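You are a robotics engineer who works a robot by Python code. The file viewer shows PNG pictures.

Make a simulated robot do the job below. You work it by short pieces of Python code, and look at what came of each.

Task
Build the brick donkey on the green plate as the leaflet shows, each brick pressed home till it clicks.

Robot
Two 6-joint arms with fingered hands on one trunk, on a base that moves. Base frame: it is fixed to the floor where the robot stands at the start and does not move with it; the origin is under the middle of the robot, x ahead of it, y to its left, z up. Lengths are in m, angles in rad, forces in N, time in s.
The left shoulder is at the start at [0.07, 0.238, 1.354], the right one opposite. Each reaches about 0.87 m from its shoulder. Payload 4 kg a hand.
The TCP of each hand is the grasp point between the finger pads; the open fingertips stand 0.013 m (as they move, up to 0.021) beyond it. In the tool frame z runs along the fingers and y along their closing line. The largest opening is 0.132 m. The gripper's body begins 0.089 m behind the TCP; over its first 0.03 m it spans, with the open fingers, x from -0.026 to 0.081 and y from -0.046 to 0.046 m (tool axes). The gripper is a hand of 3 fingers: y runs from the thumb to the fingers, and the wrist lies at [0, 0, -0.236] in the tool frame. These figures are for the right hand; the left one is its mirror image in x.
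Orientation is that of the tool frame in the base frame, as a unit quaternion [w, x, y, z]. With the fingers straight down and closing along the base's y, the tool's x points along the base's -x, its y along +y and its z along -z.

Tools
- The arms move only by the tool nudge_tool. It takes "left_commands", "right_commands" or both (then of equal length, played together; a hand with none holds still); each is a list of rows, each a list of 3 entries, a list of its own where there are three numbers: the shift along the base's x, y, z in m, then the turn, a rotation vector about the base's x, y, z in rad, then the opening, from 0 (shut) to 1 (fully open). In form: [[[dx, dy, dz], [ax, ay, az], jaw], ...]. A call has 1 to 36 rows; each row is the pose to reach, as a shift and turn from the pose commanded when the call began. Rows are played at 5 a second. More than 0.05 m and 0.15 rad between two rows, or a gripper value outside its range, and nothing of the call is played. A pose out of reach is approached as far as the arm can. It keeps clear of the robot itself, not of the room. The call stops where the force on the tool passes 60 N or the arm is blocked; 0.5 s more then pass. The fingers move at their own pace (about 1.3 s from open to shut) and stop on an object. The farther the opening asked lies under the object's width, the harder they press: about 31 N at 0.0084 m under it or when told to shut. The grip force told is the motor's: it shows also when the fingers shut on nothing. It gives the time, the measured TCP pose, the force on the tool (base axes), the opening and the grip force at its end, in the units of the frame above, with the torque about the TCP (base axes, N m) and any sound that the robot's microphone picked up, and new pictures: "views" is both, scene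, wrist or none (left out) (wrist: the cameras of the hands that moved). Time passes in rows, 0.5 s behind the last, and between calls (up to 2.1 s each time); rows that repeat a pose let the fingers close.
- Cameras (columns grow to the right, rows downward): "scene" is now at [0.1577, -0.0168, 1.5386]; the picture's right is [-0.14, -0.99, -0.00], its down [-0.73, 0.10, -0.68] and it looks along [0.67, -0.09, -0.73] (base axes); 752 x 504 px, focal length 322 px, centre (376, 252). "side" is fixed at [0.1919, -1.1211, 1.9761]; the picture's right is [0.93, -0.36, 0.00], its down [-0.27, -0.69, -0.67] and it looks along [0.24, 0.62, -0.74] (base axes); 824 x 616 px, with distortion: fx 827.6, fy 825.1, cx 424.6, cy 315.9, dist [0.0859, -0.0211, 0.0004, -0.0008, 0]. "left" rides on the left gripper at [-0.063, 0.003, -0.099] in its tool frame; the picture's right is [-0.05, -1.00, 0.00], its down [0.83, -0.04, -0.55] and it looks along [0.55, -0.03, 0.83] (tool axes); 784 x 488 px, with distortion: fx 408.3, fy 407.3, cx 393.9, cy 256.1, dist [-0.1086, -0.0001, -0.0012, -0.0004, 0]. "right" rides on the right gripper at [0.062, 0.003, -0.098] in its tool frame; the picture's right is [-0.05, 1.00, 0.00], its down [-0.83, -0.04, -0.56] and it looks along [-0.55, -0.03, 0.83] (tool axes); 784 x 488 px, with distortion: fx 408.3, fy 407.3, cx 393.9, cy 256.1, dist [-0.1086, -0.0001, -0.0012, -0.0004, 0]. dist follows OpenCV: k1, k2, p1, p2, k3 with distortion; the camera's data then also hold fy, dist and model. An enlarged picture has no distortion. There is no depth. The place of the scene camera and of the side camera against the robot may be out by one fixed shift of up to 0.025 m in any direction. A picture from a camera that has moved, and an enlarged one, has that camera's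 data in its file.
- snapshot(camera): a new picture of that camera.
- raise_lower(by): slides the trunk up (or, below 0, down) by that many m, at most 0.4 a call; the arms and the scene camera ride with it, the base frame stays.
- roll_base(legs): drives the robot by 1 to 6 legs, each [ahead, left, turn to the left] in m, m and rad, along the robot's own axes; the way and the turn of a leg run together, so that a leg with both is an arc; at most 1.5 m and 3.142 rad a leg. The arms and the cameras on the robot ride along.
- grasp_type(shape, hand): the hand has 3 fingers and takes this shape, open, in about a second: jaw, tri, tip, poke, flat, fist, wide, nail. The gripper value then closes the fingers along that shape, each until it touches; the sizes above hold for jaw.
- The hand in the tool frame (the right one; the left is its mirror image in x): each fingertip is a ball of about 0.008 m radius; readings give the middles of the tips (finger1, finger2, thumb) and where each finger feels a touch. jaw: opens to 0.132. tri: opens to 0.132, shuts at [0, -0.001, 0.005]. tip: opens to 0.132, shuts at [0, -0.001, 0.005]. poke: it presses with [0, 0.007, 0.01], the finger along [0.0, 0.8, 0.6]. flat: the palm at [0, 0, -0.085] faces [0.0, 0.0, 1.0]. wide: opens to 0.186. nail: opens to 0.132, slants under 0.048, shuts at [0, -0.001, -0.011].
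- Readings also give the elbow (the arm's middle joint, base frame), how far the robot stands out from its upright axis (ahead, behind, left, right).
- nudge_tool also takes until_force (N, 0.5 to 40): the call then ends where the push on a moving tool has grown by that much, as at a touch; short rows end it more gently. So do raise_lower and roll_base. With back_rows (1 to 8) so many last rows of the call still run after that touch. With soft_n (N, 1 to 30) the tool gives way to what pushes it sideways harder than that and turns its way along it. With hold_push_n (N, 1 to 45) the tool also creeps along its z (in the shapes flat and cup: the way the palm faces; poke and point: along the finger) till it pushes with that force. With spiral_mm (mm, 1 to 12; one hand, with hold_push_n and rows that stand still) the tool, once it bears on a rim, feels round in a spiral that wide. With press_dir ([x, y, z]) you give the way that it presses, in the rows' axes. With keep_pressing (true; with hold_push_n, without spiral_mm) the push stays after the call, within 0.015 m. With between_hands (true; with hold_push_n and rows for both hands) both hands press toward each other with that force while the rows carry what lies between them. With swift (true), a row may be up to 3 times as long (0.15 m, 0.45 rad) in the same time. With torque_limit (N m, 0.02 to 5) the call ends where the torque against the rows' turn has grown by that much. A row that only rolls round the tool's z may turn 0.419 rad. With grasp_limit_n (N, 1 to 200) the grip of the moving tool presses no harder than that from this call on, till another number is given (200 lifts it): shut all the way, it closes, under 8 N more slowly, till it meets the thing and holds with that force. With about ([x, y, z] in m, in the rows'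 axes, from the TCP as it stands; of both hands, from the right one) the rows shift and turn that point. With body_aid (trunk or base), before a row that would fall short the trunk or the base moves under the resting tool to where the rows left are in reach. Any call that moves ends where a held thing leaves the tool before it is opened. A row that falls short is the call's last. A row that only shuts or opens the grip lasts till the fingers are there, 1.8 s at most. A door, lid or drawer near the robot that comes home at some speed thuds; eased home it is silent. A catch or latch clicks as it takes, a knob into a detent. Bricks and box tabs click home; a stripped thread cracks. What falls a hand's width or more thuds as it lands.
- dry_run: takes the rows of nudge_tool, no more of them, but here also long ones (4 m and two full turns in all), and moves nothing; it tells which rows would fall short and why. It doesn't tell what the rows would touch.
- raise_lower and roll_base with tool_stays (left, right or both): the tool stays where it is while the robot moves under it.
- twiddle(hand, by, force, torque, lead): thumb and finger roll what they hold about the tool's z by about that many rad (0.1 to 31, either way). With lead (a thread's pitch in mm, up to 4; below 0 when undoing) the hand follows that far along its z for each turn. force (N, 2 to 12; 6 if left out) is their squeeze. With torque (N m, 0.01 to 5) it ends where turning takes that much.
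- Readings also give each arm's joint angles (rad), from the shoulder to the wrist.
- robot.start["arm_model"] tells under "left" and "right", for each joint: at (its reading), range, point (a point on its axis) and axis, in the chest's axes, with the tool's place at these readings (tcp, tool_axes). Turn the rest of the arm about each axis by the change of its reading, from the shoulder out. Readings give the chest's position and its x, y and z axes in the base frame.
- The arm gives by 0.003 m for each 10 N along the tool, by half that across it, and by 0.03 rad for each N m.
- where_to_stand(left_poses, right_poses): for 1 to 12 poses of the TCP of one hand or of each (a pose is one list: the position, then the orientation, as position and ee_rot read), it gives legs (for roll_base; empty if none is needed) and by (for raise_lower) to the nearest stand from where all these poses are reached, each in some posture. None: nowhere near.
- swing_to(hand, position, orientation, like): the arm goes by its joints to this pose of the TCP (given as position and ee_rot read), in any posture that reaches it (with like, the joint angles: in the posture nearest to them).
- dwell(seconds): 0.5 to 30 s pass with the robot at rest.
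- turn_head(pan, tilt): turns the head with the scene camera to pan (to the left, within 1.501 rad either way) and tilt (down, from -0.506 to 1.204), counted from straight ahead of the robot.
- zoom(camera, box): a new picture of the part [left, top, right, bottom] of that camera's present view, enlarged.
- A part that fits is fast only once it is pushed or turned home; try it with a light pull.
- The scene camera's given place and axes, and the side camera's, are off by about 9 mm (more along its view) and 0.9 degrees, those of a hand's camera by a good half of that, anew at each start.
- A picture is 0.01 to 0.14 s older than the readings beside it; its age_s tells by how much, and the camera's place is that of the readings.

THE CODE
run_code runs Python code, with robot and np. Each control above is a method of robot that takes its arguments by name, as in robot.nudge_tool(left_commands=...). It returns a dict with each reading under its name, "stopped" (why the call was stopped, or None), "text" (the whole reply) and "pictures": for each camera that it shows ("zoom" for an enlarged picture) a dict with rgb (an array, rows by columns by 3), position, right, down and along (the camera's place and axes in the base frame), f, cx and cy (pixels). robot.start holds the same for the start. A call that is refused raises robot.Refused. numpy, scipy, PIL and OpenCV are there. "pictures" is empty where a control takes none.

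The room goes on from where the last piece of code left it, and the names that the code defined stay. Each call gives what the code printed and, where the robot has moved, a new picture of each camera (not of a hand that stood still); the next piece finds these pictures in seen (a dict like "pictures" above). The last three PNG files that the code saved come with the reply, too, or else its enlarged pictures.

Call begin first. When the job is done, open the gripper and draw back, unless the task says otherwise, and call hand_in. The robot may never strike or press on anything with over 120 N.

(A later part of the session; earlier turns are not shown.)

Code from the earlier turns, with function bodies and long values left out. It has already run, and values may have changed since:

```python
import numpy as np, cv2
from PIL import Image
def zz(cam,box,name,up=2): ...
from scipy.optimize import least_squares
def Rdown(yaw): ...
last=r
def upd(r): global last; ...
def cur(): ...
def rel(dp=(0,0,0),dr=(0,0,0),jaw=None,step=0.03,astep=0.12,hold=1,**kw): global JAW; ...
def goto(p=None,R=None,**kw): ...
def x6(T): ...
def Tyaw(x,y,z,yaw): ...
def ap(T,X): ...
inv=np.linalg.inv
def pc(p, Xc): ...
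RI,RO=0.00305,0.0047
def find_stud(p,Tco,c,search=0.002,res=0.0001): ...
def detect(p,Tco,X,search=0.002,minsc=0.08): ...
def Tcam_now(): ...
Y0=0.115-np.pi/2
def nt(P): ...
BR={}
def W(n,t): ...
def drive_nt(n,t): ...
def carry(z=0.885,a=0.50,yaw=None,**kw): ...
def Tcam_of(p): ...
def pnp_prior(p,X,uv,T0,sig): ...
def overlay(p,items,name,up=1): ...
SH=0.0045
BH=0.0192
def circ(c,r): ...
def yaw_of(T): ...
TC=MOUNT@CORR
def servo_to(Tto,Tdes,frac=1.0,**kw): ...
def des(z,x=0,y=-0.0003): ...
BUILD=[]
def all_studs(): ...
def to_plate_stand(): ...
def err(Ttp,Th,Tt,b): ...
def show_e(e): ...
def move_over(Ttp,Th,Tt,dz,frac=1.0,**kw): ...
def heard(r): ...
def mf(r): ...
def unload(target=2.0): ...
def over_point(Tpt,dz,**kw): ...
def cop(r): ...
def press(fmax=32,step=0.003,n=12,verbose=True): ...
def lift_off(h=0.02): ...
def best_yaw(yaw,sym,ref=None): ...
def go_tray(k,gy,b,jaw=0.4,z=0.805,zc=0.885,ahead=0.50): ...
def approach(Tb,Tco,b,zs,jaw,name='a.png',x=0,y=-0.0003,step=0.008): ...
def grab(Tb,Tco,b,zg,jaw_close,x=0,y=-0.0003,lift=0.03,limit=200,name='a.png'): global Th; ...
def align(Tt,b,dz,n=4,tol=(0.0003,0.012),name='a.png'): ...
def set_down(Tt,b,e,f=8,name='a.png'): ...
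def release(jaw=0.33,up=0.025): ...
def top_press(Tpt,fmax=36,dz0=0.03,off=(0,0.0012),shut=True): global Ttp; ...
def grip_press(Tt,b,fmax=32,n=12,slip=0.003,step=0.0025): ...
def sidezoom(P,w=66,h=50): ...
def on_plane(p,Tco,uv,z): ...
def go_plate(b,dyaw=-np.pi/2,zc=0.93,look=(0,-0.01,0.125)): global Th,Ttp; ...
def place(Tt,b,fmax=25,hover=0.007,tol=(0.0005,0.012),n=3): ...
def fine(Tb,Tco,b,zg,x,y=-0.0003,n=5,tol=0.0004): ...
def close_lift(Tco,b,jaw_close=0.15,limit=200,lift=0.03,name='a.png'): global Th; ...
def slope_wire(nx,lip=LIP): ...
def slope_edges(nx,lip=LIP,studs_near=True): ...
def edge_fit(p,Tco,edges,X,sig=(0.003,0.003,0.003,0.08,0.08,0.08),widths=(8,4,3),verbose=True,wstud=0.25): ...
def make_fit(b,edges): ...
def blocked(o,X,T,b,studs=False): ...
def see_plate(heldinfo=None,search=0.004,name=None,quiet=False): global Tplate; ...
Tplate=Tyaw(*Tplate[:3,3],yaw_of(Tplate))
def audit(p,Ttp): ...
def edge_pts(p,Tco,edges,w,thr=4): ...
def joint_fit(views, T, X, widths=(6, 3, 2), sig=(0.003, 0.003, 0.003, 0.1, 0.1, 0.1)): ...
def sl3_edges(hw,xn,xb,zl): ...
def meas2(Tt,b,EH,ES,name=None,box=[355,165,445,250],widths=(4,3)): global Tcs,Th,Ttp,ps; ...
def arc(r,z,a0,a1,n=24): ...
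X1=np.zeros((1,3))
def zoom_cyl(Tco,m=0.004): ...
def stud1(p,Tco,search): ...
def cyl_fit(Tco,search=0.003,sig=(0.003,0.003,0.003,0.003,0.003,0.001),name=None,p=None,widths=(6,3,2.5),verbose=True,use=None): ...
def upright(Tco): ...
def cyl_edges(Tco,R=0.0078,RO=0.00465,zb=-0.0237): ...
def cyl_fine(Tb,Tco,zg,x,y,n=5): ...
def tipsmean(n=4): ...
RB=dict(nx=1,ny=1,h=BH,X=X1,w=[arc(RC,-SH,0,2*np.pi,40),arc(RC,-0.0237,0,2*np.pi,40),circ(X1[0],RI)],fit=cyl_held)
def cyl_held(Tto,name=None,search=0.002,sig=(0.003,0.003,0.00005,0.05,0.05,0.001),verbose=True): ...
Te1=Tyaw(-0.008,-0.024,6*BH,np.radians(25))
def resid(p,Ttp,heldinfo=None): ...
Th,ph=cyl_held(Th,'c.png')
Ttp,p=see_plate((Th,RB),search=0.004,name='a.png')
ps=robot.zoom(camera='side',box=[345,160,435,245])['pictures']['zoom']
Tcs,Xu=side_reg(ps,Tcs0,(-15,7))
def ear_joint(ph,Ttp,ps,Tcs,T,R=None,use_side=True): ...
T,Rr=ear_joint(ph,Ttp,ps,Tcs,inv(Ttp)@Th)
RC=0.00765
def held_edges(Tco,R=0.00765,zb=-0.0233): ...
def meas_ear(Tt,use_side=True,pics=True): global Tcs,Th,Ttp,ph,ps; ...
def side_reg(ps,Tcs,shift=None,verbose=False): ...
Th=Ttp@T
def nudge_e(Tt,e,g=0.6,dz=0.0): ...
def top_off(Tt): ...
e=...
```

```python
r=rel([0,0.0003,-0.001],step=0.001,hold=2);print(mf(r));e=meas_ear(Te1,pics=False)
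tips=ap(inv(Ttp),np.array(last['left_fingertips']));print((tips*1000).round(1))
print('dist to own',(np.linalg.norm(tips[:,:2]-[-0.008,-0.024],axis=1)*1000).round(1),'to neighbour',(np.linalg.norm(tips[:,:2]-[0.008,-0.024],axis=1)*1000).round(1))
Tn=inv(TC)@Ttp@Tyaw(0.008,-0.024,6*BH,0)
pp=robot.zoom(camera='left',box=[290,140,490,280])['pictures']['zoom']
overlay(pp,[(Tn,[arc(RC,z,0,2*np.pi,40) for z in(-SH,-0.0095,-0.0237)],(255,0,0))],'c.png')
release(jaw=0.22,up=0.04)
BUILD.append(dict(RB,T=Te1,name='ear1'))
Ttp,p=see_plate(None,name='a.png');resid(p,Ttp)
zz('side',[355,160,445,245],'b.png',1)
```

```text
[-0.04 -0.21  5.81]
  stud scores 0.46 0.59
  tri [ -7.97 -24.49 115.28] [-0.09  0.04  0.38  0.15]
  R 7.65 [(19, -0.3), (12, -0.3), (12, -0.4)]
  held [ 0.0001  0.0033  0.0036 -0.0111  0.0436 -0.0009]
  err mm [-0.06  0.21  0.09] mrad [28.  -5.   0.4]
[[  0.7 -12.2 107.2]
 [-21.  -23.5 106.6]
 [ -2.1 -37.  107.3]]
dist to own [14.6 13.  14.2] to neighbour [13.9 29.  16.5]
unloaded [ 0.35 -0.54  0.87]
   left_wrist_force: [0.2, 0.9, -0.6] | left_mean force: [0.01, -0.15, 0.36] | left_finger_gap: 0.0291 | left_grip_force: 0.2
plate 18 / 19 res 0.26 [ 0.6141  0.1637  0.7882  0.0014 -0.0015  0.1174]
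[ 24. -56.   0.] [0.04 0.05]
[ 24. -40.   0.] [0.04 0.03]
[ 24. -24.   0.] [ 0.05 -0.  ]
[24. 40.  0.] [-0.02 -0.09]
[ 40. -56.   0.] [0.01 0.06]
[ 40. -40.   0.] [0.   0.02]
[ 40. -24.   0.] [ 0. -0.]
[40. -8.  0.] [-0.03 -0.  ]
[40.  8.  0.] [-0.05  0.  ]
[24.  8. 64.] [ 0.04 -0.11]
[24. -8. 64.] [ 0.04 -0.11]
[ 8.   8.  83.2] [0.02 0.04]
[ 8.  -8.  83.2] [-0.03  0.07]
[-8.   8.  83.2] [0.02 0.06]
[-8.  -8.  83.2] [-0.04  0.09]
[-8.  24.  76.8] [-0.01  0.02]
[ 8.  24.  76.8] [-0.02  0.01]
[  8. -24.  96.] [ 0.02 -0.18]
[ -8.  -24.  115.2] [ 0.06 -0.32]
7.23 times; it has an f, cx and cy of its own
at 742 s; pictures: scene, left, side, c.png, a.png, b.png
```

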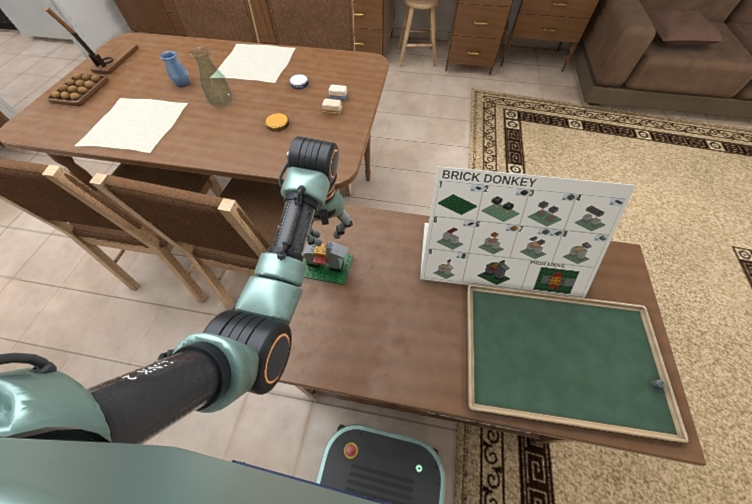

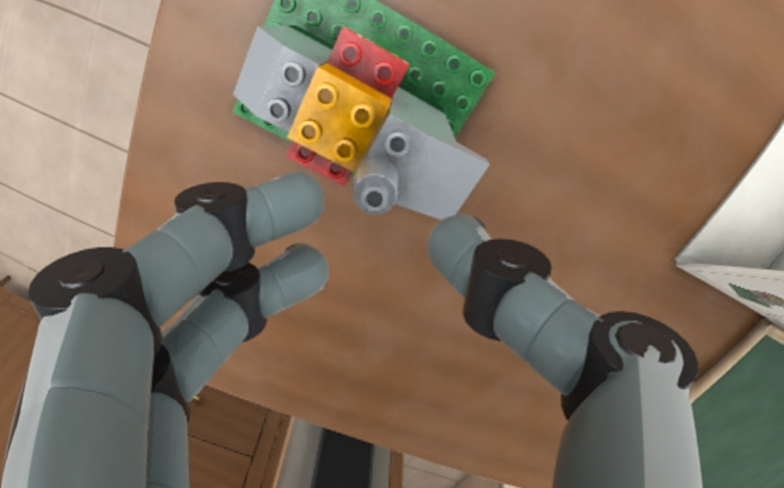

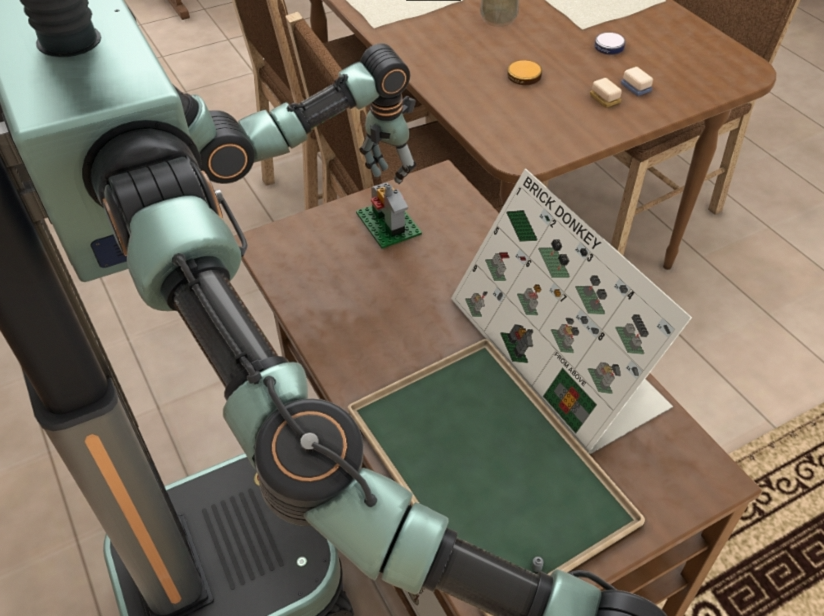

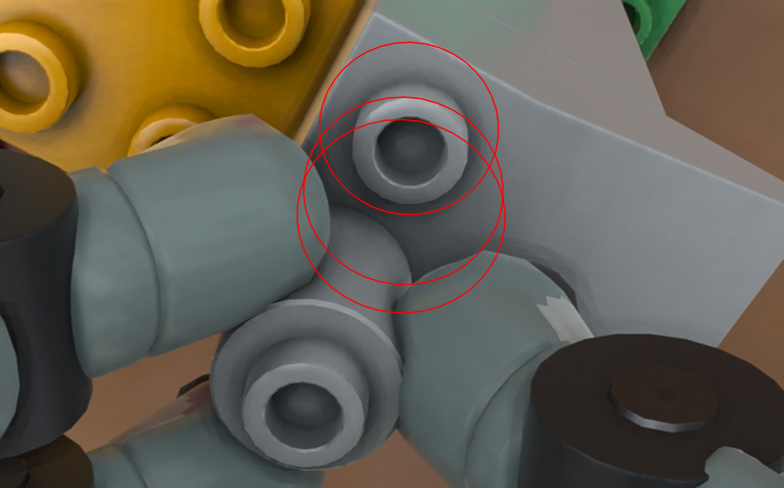

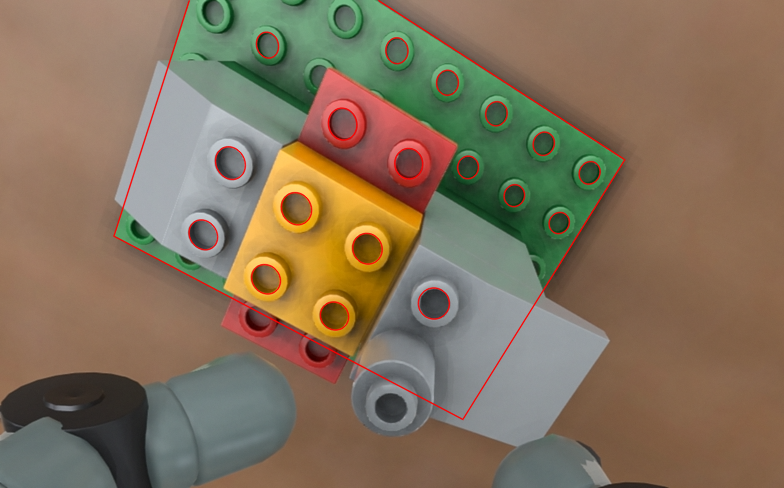

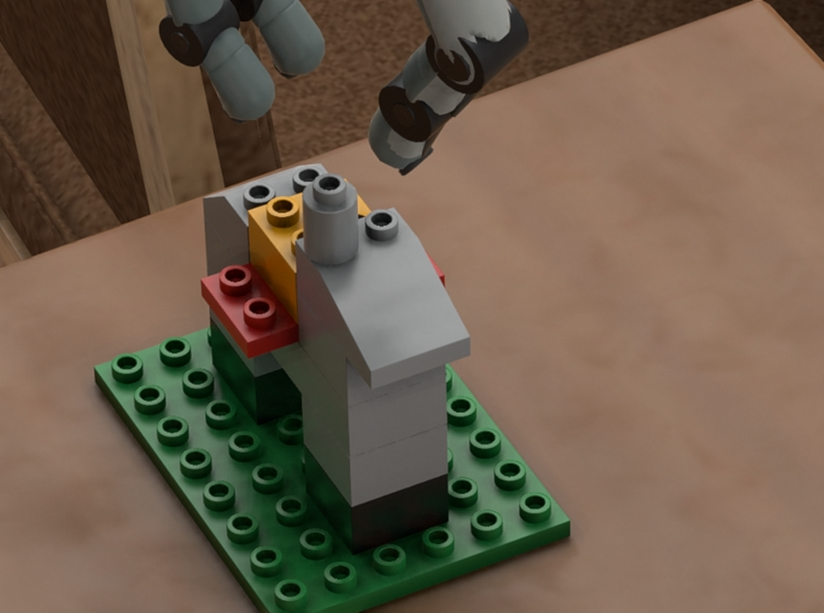

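```python
rel([0,0,0.02],step=0.02)
c,_=BR['r2'];n,t=nt(c)
carry(0.965,jaw=0.30,step=0.02);drive_nt(max(-0.10,min(0.05,n-0.50)),t-0.26)
goto([c[0],c[1],0.8065+0.06],Rdown(Y0));upd(robot.dwell(seconds=0.5))
RCs=RC
def cyl_edges(Tco,R=0.00765,RO=0.00465,zb=-0.0233):
    o=inv(Tco)[:3,3];a=np.arctan2(o[1],o[0]);s=np.arccos(R/np.hypot(o[0],o[1]))
    E=[arc(R,-SH,a+np.pi-1.45,a+np.pi+1.45),arc(R,zb,a-1.25,a+1.25)]
    for sg in(-1,1):
        q=np.array([R*np.cos(a+sg*s),R*np.sin(a+sg*s),0]);E.append(np.array([q+[0,0,-SH],q+[0,0,zb]]))
    return E
Tw=Tyaw(c[0],c[1],0.8070,Y0)
Tco,p=cyl_fit(inv(Tcam_now())@Tw,0.008,name='a.png');Tb=Tcam_of(p)@Tco;print(x6(Tb))
```

```text
base nt [-0.0236 -0.9875] odo [0.0856, -0.9803, 0.109] chest [0.0899, -0.9837, 1.4] [0.9944, 0.1061, -0.0018] None
   edges [(23, 0.0), (23, 0.0), (14, -0.2), (14, 0.1)] studs 1 [ 0.3 -0.1]
[ 0.5592 -0.6557  0.8089  0.0104  0.0143 -1.4573]
at 754 s; pictures: scene, right, left, side, a.png
```

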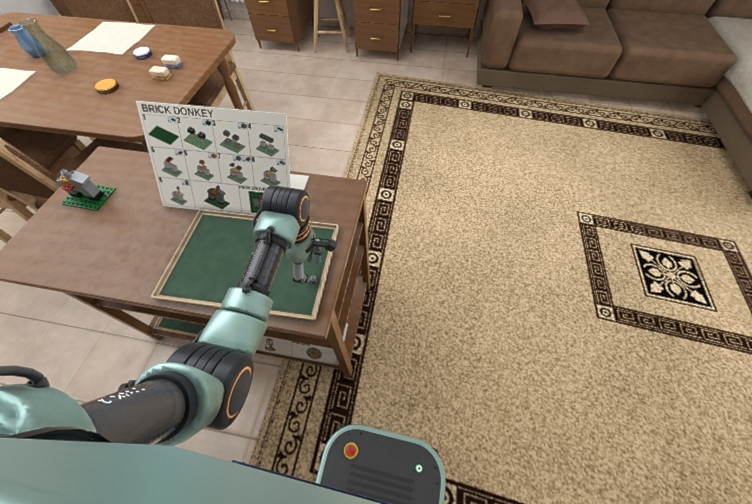

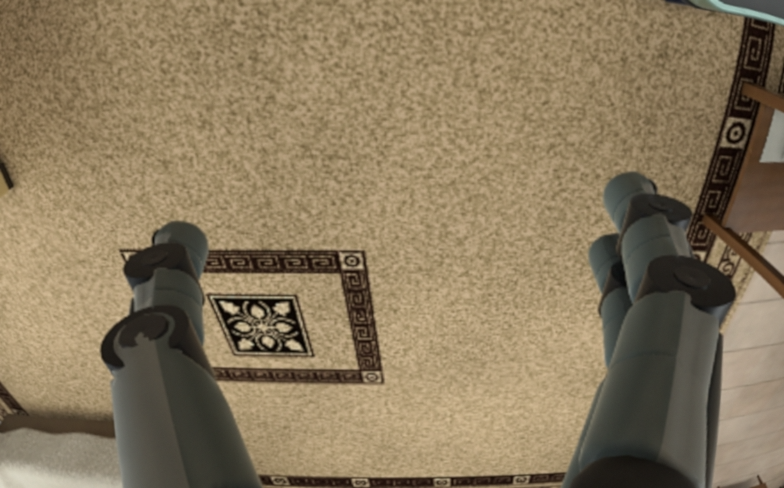

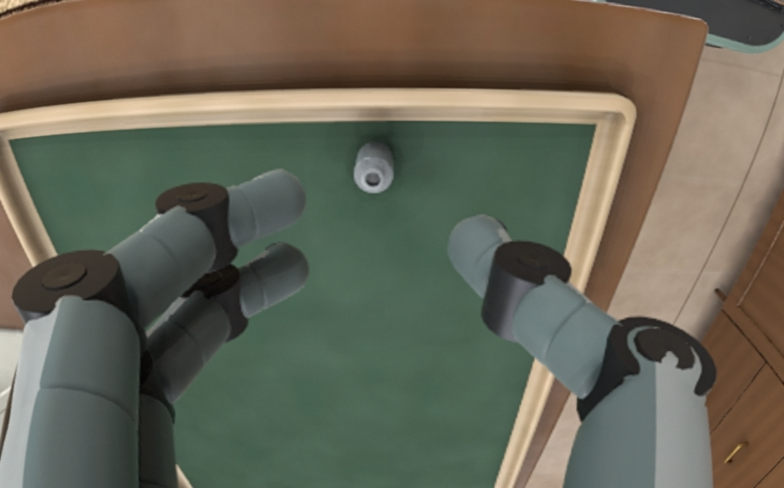

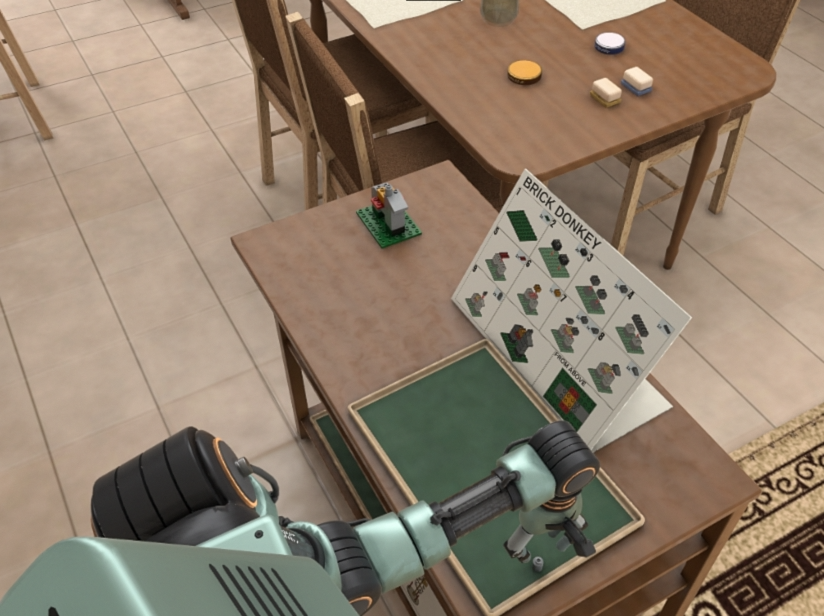

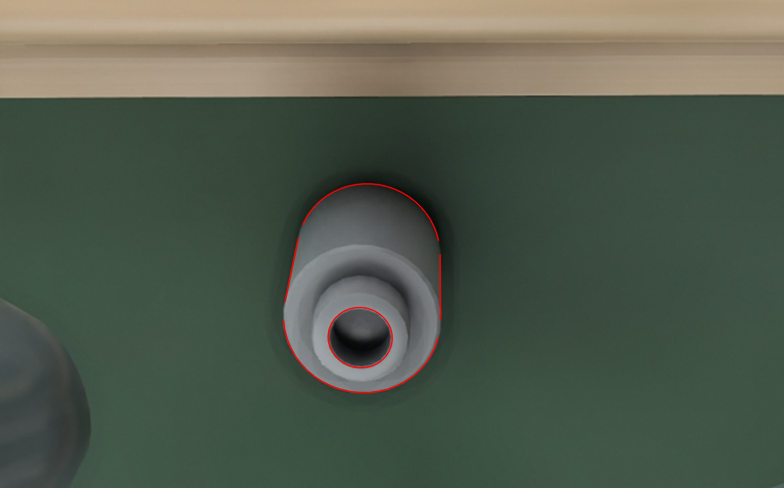

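```python
Tb=Tyaw(Tb[0,3],Tb[1,3],Tb[2,3],Y0+np.radians(20));Tco=inv(Tcam_now())@Tb
for z in (0.035,0.016,0.006):
    r=servo_to(TC@upright(Tco),des(z,0.001,0.003),jaw=0.20,step=0.006 if z>0.01 else 0.003,hold=2,**({'until_force':3} if z<0.01 else {}))
    Tco,p=cyl_fit(upright(inv(Tcam_now())@Tb),0.003,name='a.png');Tb=Tcam_of(p)@Tco;print(x6(Tb),x6(inv(des(0,0,0))@TC@Tco),mf(last))
zz('side',[490,510,600,600],'b.png',1)
```

```text
edges [(23, 0.0), (23, 0.0), (14, -0.2), (14, 0.2)] studs 1 [ 0.2 -1. ]
[ 0.5612 -0.6556  0.8094  0.0102  0.0166 -1.1071] [-0.0026  0.0026 -0.0356 -0.0005  0.0197  0.0032] [-0.08 -0.18  0.13]
   edges [(22, 0.0), (23, -0.0), (14, -0.2), (14, 0.1)] studs 1 [ 0.2 -3.1]
[ 0.5598 -0.6571  0.809   0.0171  0.0271 -1.1078] [ 0.0001  0.0033 -0.0164  0.      0.0306  0.0045] [-0.23 -0.12 -0.03]
   edges [(17, 0.1), (23, 0.0), (14, -0.2), (14, 0.1)] studs 1 [ 0.1 -4.2]
[ 0.5603 -0.6566  0.8086  0.0186  0.0316 -1.1087] [-0.0011  0.003  -0.006   0.0005  0.0342 -0.0051] [-0.2   0.14  0.33]
6.90 times; it has an f, cx and cy of its own
at 758 s; pictures: scene, left, side, a.png, b.png
```

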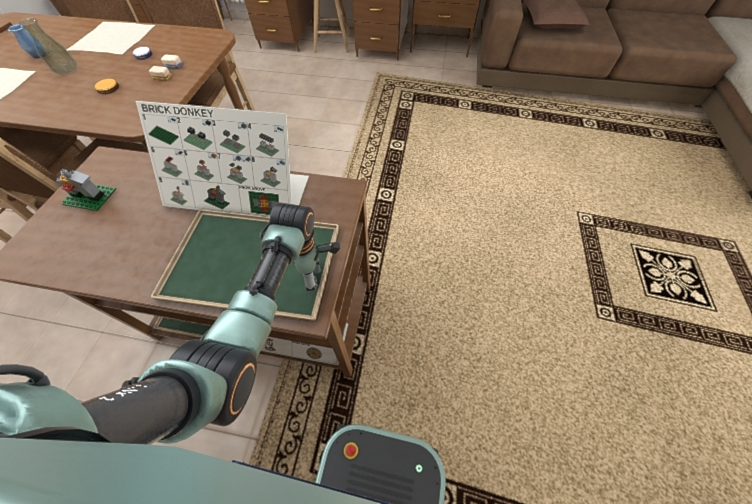

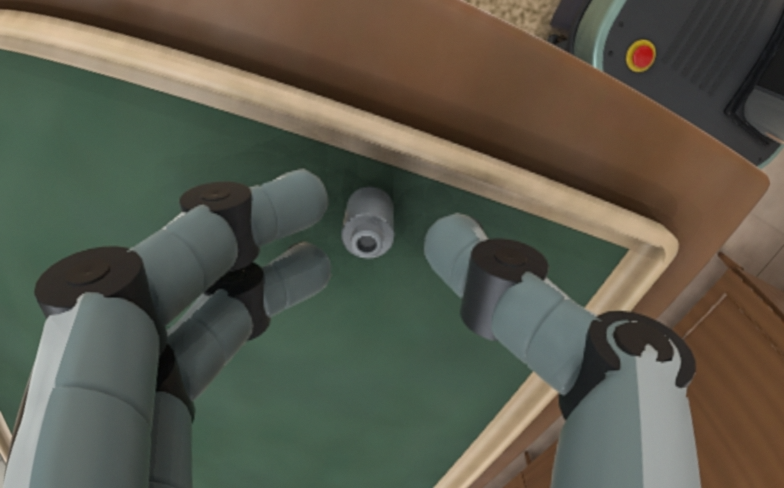

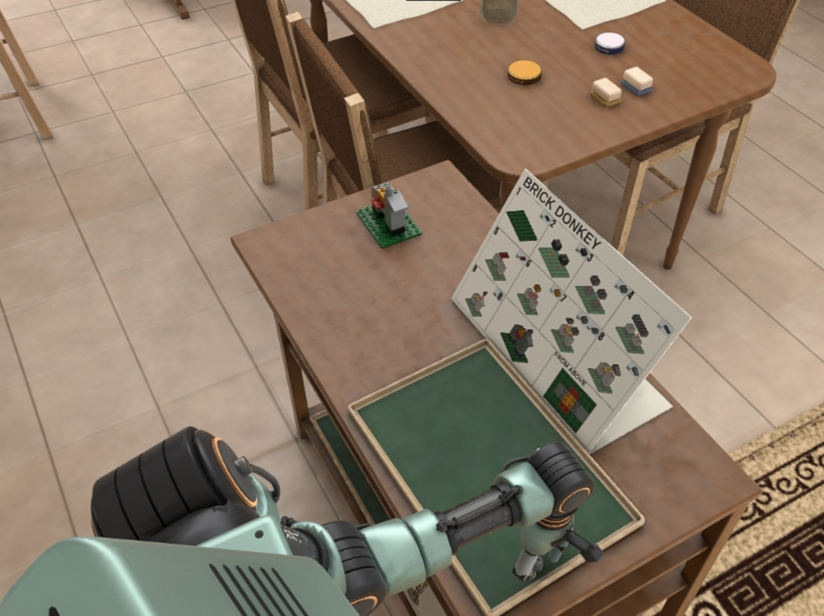

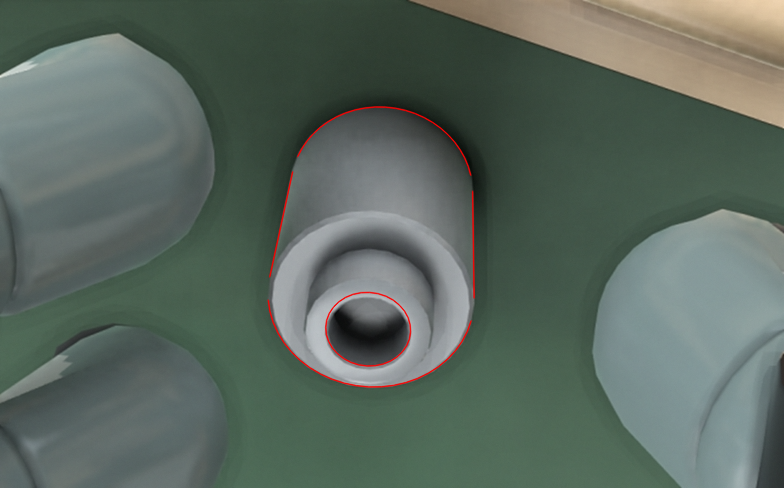

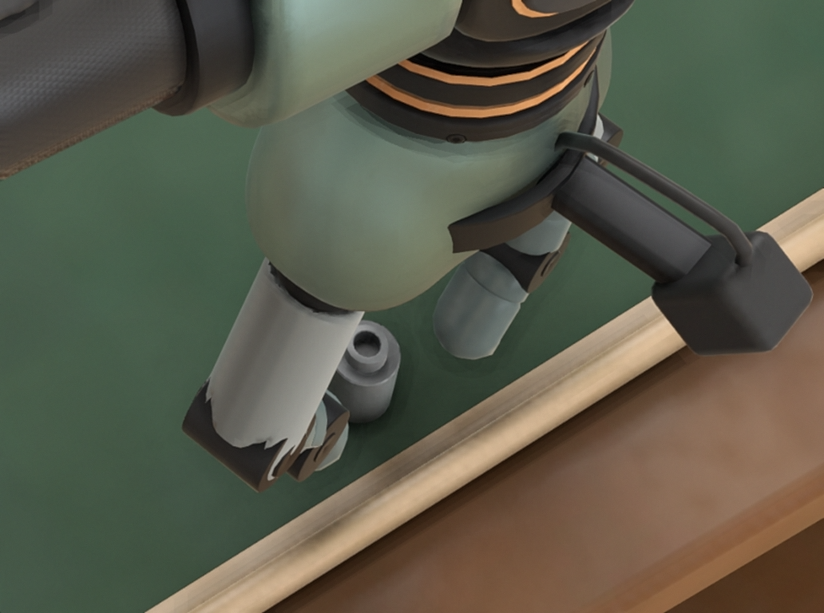

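```python
def stud_loc(Tb,z=0.8080,name='a.png'):
    Tw=Tyaw(Tb[0,3],Tb[1,3],z,yaw_of(Tb));Tco=inv(Tcam_now())@Tw;p=zoom_cyl(Tco,0.005);Tco=inv(Tcam_of(p))@Tw
    f=find_stud(p,Tco,X1[0],0.003);s=least_squares(lambda x:pc(p,ap(Tco,[x[0],x[1],0]))-f[0],[0.,0.]);Tco=Tco@Tyaw(s.x[0],s.x[1],0,0)
    overlay(p,[(Tco,cyl_edges(Tco,0.0077,zb=-0.0237)+[circ(X1[0],RI)],(255,0,0))],name)
    return Tcam_of(p)@Tco,Tco
Tb,Tco=stud_loc(Tb);print(x6(inv(des(0,0,0))@TC@Tco))
r=servo_to(TC@Tco,des(-0.0018,0.0008,0.003),jaw=0.17,step=0.002,hold=2,until_force=3)
for i in range(5):
    Tb,Tco=stud_loc(Tb);d=(TC@Tco)[:3,3]-[0.0008,0.003,-0.0018];print('off',(d*1000).round(2),mf(last))
    if (abs(d[0])<0.0004 and abs(d[1])<0.0008 and abs(d[2])<0.0008) or i==4: break
    rel(cur()[1]@d*0.6,step=0.002,hold=2)
print(x6(inv(des(0,0,0))@TC@Tco),last['left_fingertips'])
```

```text
[-0.0018  0.003  -0.0066  0.0012 -0.0006 -0.0052]
off [0.6  0.64 1.84] [ 0.23  0.01 -0.21]
off [ 0.37 -0.47  0.01] [ 0.11 -0.21 -0.21]
[-0.0012  0.0025  0.0018 -0.0009  0.0005 -0.0054] [[-0.0122, 0.0193, 0.0037], [0.0114, 0.0205, 0.0066], [-0.0003, -0.0215, 0.0036]]
at 760 s; pictures: scene, left, side, a.png
```

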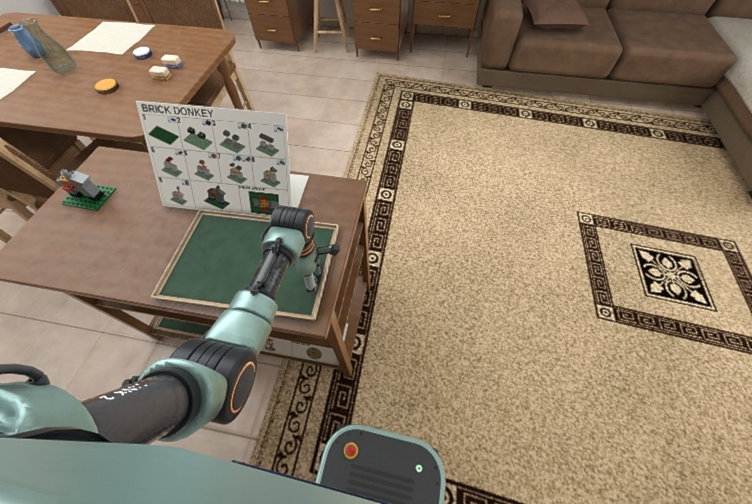

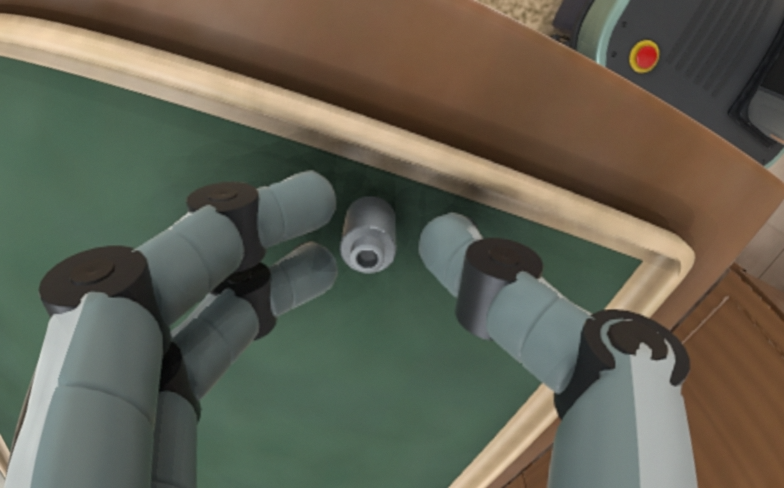

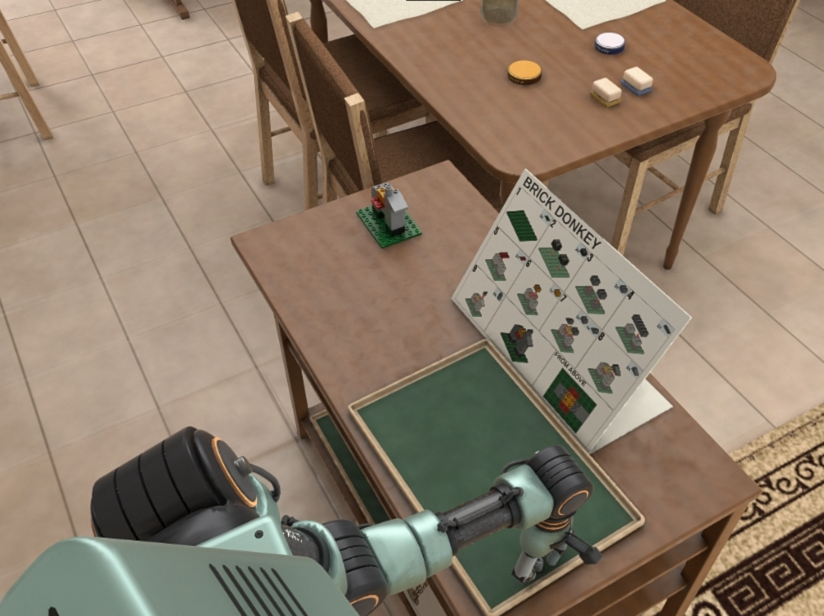

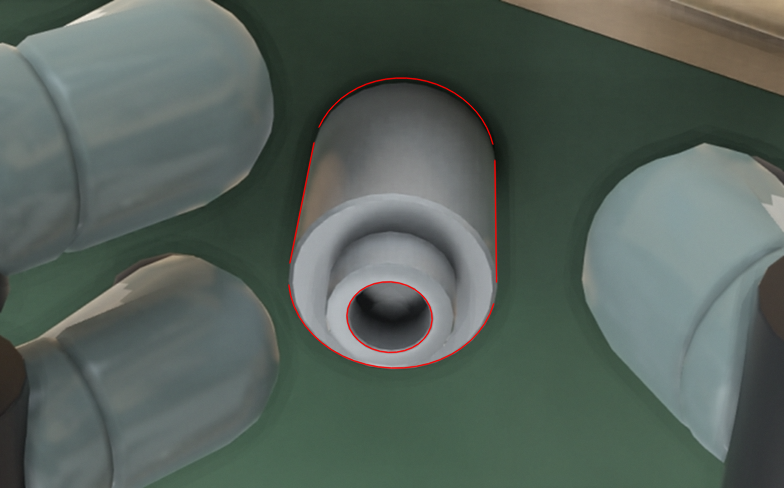

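```python
r=rel(jaw=0.0,hold=8,grasp_limit_n=2.5);heard(r);print(r['left_fingertips'])
Th,p=cyl_held(TC@Tco,'a.png')
def gaps(Th,th=(20,24,27,30)):
    tp=ap(inv(Th),np.array(last['left_fingertips']));print('tips rel',(tp*1000).round(1).tolist(),'own',(np.hypot(tp[:,0],tp[:,1])*1000).round(1))
    for a in th:
        nb=0.016*np.array([-np.cos(np.radians(a)),-np.sin(np.radians(a))]);print(a,((np.linalg.norm(tp[:,:2]-nb,axis=1)-[0.01565,0.01565,0.01665])*1000).round(1)[1:])
gaps(Th)
```

```text
left_wrist_force: [0.2, 0.4, -0.9] | left_mean force: [-0.02, 0.08, 0.07] | left_finger_gap: 0.0049 | left_grip_force: 2.6 | left_touch: [[-0.0063, 0.0059, 0.0058], [0.0062, 0.0069, 0.006], [-0.0002, -0.0063, 0.0034]]
[[-0.0117, 0.01, 0.0055], [0.0113, 0.0111, 0.0058], [-0.0001, -0.0128, 0.0037]]
   edges [(23, 0.2), (19, 0.2), (14, 0.5)] studs 1 [ 0. -0.]
held [-0.0009  0.0019  0.0014 -0.0129 -0.0038 -0.0055]
tips rel [[12.6, 8.3, -6.9], [-10.4, 9.2, -7.1], [1.1, -14.6, -5.3]] own [15.  13.9 14.7]
20 [-0.2  1.9]
24 [0.6 1. ]
27 [1.3 0.4]
30 [ 1.9 -0.3]
at 763 s; pictures: scene, left, side, a.png
```

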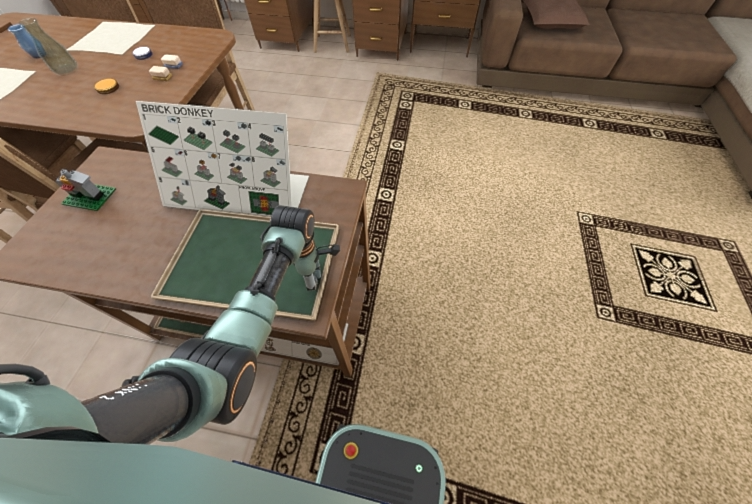

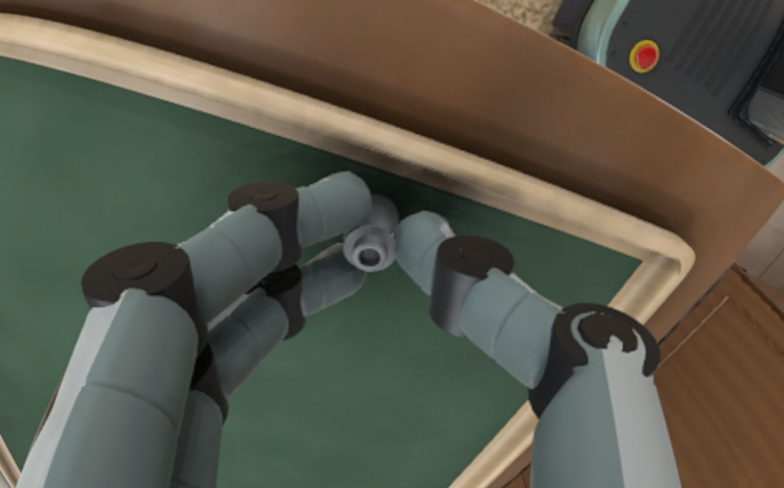

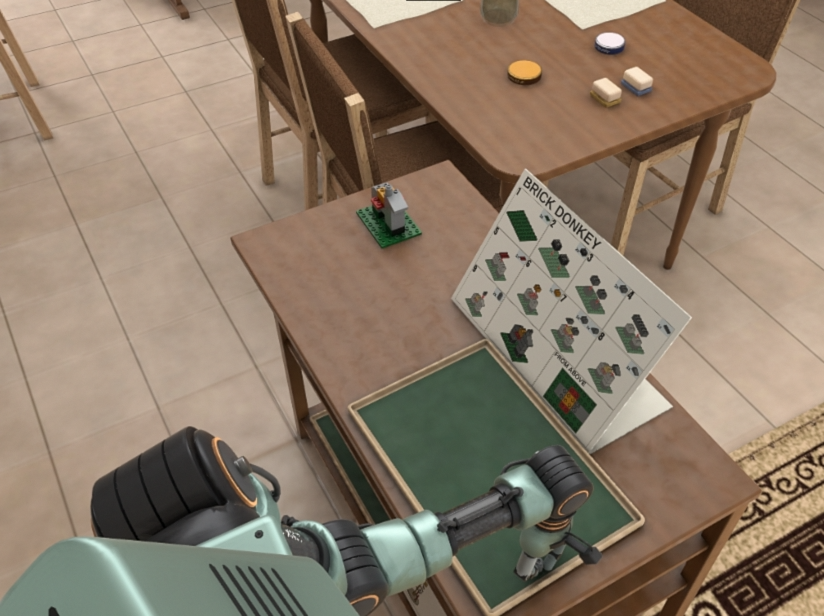

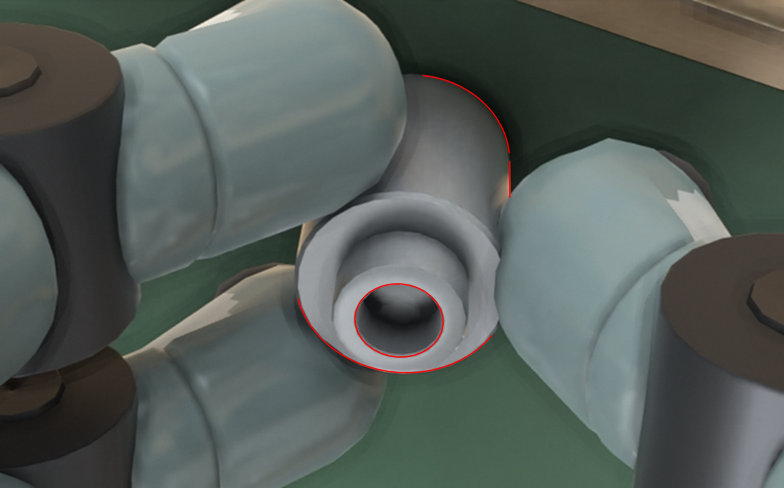

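```python
r=rel([0,0,0.012],step=0.002,hold=2);heard(r)
Th,p=cyl_held(Th,'a.png');gaps(Th)
r=rel([0,0,0.02],step=0.005,hold=2);heard(r)
Th,p=cyl_held(Th,'a.png');gaps(Th)
```

```text
left_wrist_force: [0.1, -0.1, -0.6] | left_mean force: [-0.05, -0.32, 0.27] | left_finger_gap: 0.0049 | left_grip_force: 2.2 | left_touch: [[-0.0056, 0.0063, 0.0062], [0.0067, 0.0071, 0.0055], [-0.0006, -0.0061, 0.004]]
   edges [(23, 0.3), (19, 0.3), (14, 0.4)] studs 1 [ 0. -0.]
held [-0.0009  0.0019  0.0014 -0.0135 -0.0035 -0.0055]
tips rel [[12.6, 8.3, -6.8], [-10.5, 9.3, -7.1], [1.1, -14.6, -5.3]] own [15.  14.  14.7]
20 [-0.2  1.9]
24 [0.6 1. ]
27 [1.3 0.4]
30 [ 1.9 -0.3]
   left_wrist_force: [-0.2, 0.2, 0.3] | left_mean force: [-0.51, -0.12, 0.17] | left_finger_gap: 0.0049 | left_grip_force: 2.7 | left_touch: [[-0.0054, 0.0059, 0.0052], [0.0074, 0.0076, 0.0065], [-0.0005, -0.0059, 0.004]]
   edges [(23, 0.2), (19, 0.2), (14, 0.5)] studs 1 [ 0. -0.]
held [-0.0009  0.0019  0.0014 -0.0137 -0.0038 -0.0056]
tips rel [[12.6, 8.3, -6.8], [-10.5, 9.2, -7.0], [1.1, -14.6, -5.3]] own [15.  14.  14.7]
20 [-0.2  1.9]
24 [0.6 1. ]
27 [1.3 0.4]
30 [ 1.9 -0.3]
at 766 s; pictures: scene, left, side, a.png
```

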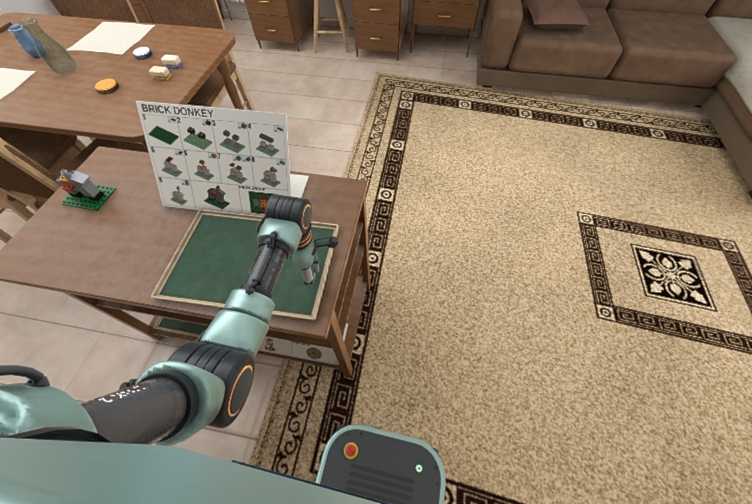

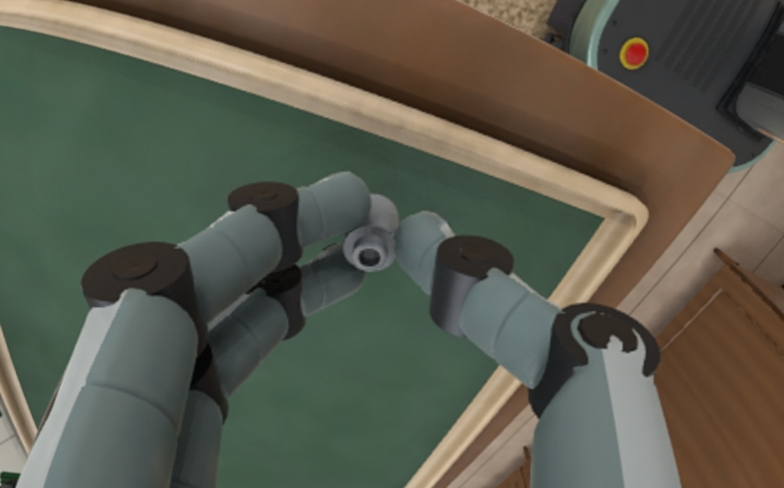

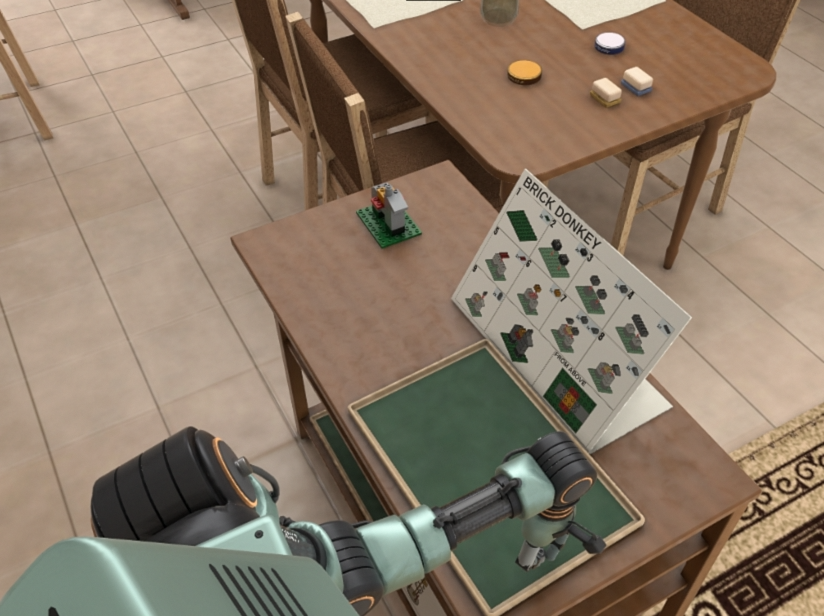

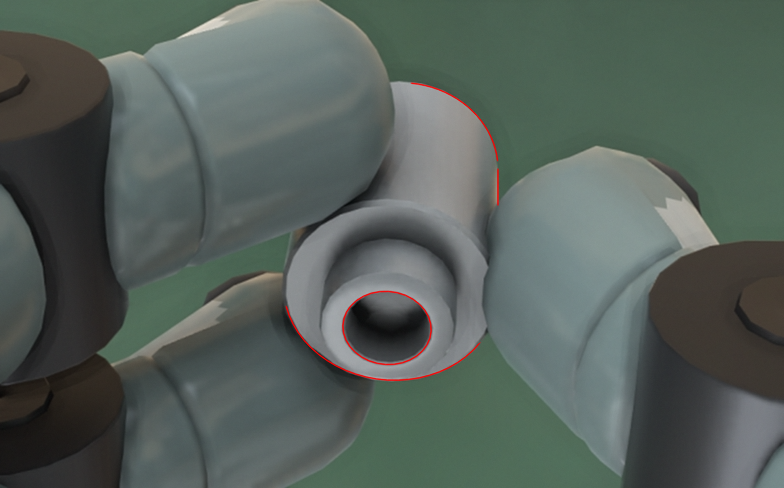

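```python
carry(0.965,yaw=Y0+np.radians(20),step=0.015);to_plate_stand()
Th,p=cyl_held(Th,'c.png');gaps(Th)
Te2=Tyaw(0.008,-0.024,6*BH,np.radians(-25))
Tw=Tplate@Tyaw(0.008,-0.024,6*BH+0.042,np.radians(25))
goto(Tw[:3,3],Rdown(yaw_of(Tw)),step=0.012,astep=0.08,hold=2)
Th,p=cyl_held(Th,'c.png')
Ttp,p=see_plate((Th,RB),search=0.005,name='a.png')
ps=robot.zoom(camera='side',box=[345,160,435,245])['pictures']['zoom']
Tcs,Xu=side_reg(ps,Tcs,verbose=True)
overlay(ps,[(Tcs,[circ(c,RI) for c in Xu],(255,0,0)),(Tcs@inv(Ttp)@Th,RB['w'],(0,255,255))],'d.png',1)
```

```text
base nt [ 0.0696 -0.17  ] odo [0.0861, -0.1591, 0.109] chest [0.0886, -0.1609, 1.3936] [0.9945, 0.1046, -0.002] None
   edges [(17, 0.2), (19, 0.1), (14, 0.0)] studs 1 [ 0. -0.]
held [-0.0014  0.0023  0.0014 -0.0246 -0.0535 -0.0053]
tips rel [[12.7, 7.9, -7.4], [-10.3, 8.9, -6.4], [1.3, -15.0, -5.5]] own [14.9 13.6 15.1]
20 [-0.5  2.3]
24 [0.3 1.4]
27 [1.  0.7]
30 [1.6 0. ]
   edges [(17, -0.2), (19, -0.4), (12, -0.7)] studs 1 [0. 0.]
held [-0.0009  0.0026  0.0014 -0.0377 -0.0265 -0.0059]
plate 18 / 21 res 0.17 [ 0.6129  0.1631  0.788  -0.0036 -0.0015  0.12  ]
side 29 0.1114770070194301
at 778 s; pictures: scene, right, left, side, c.png, a.png, d.png
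```

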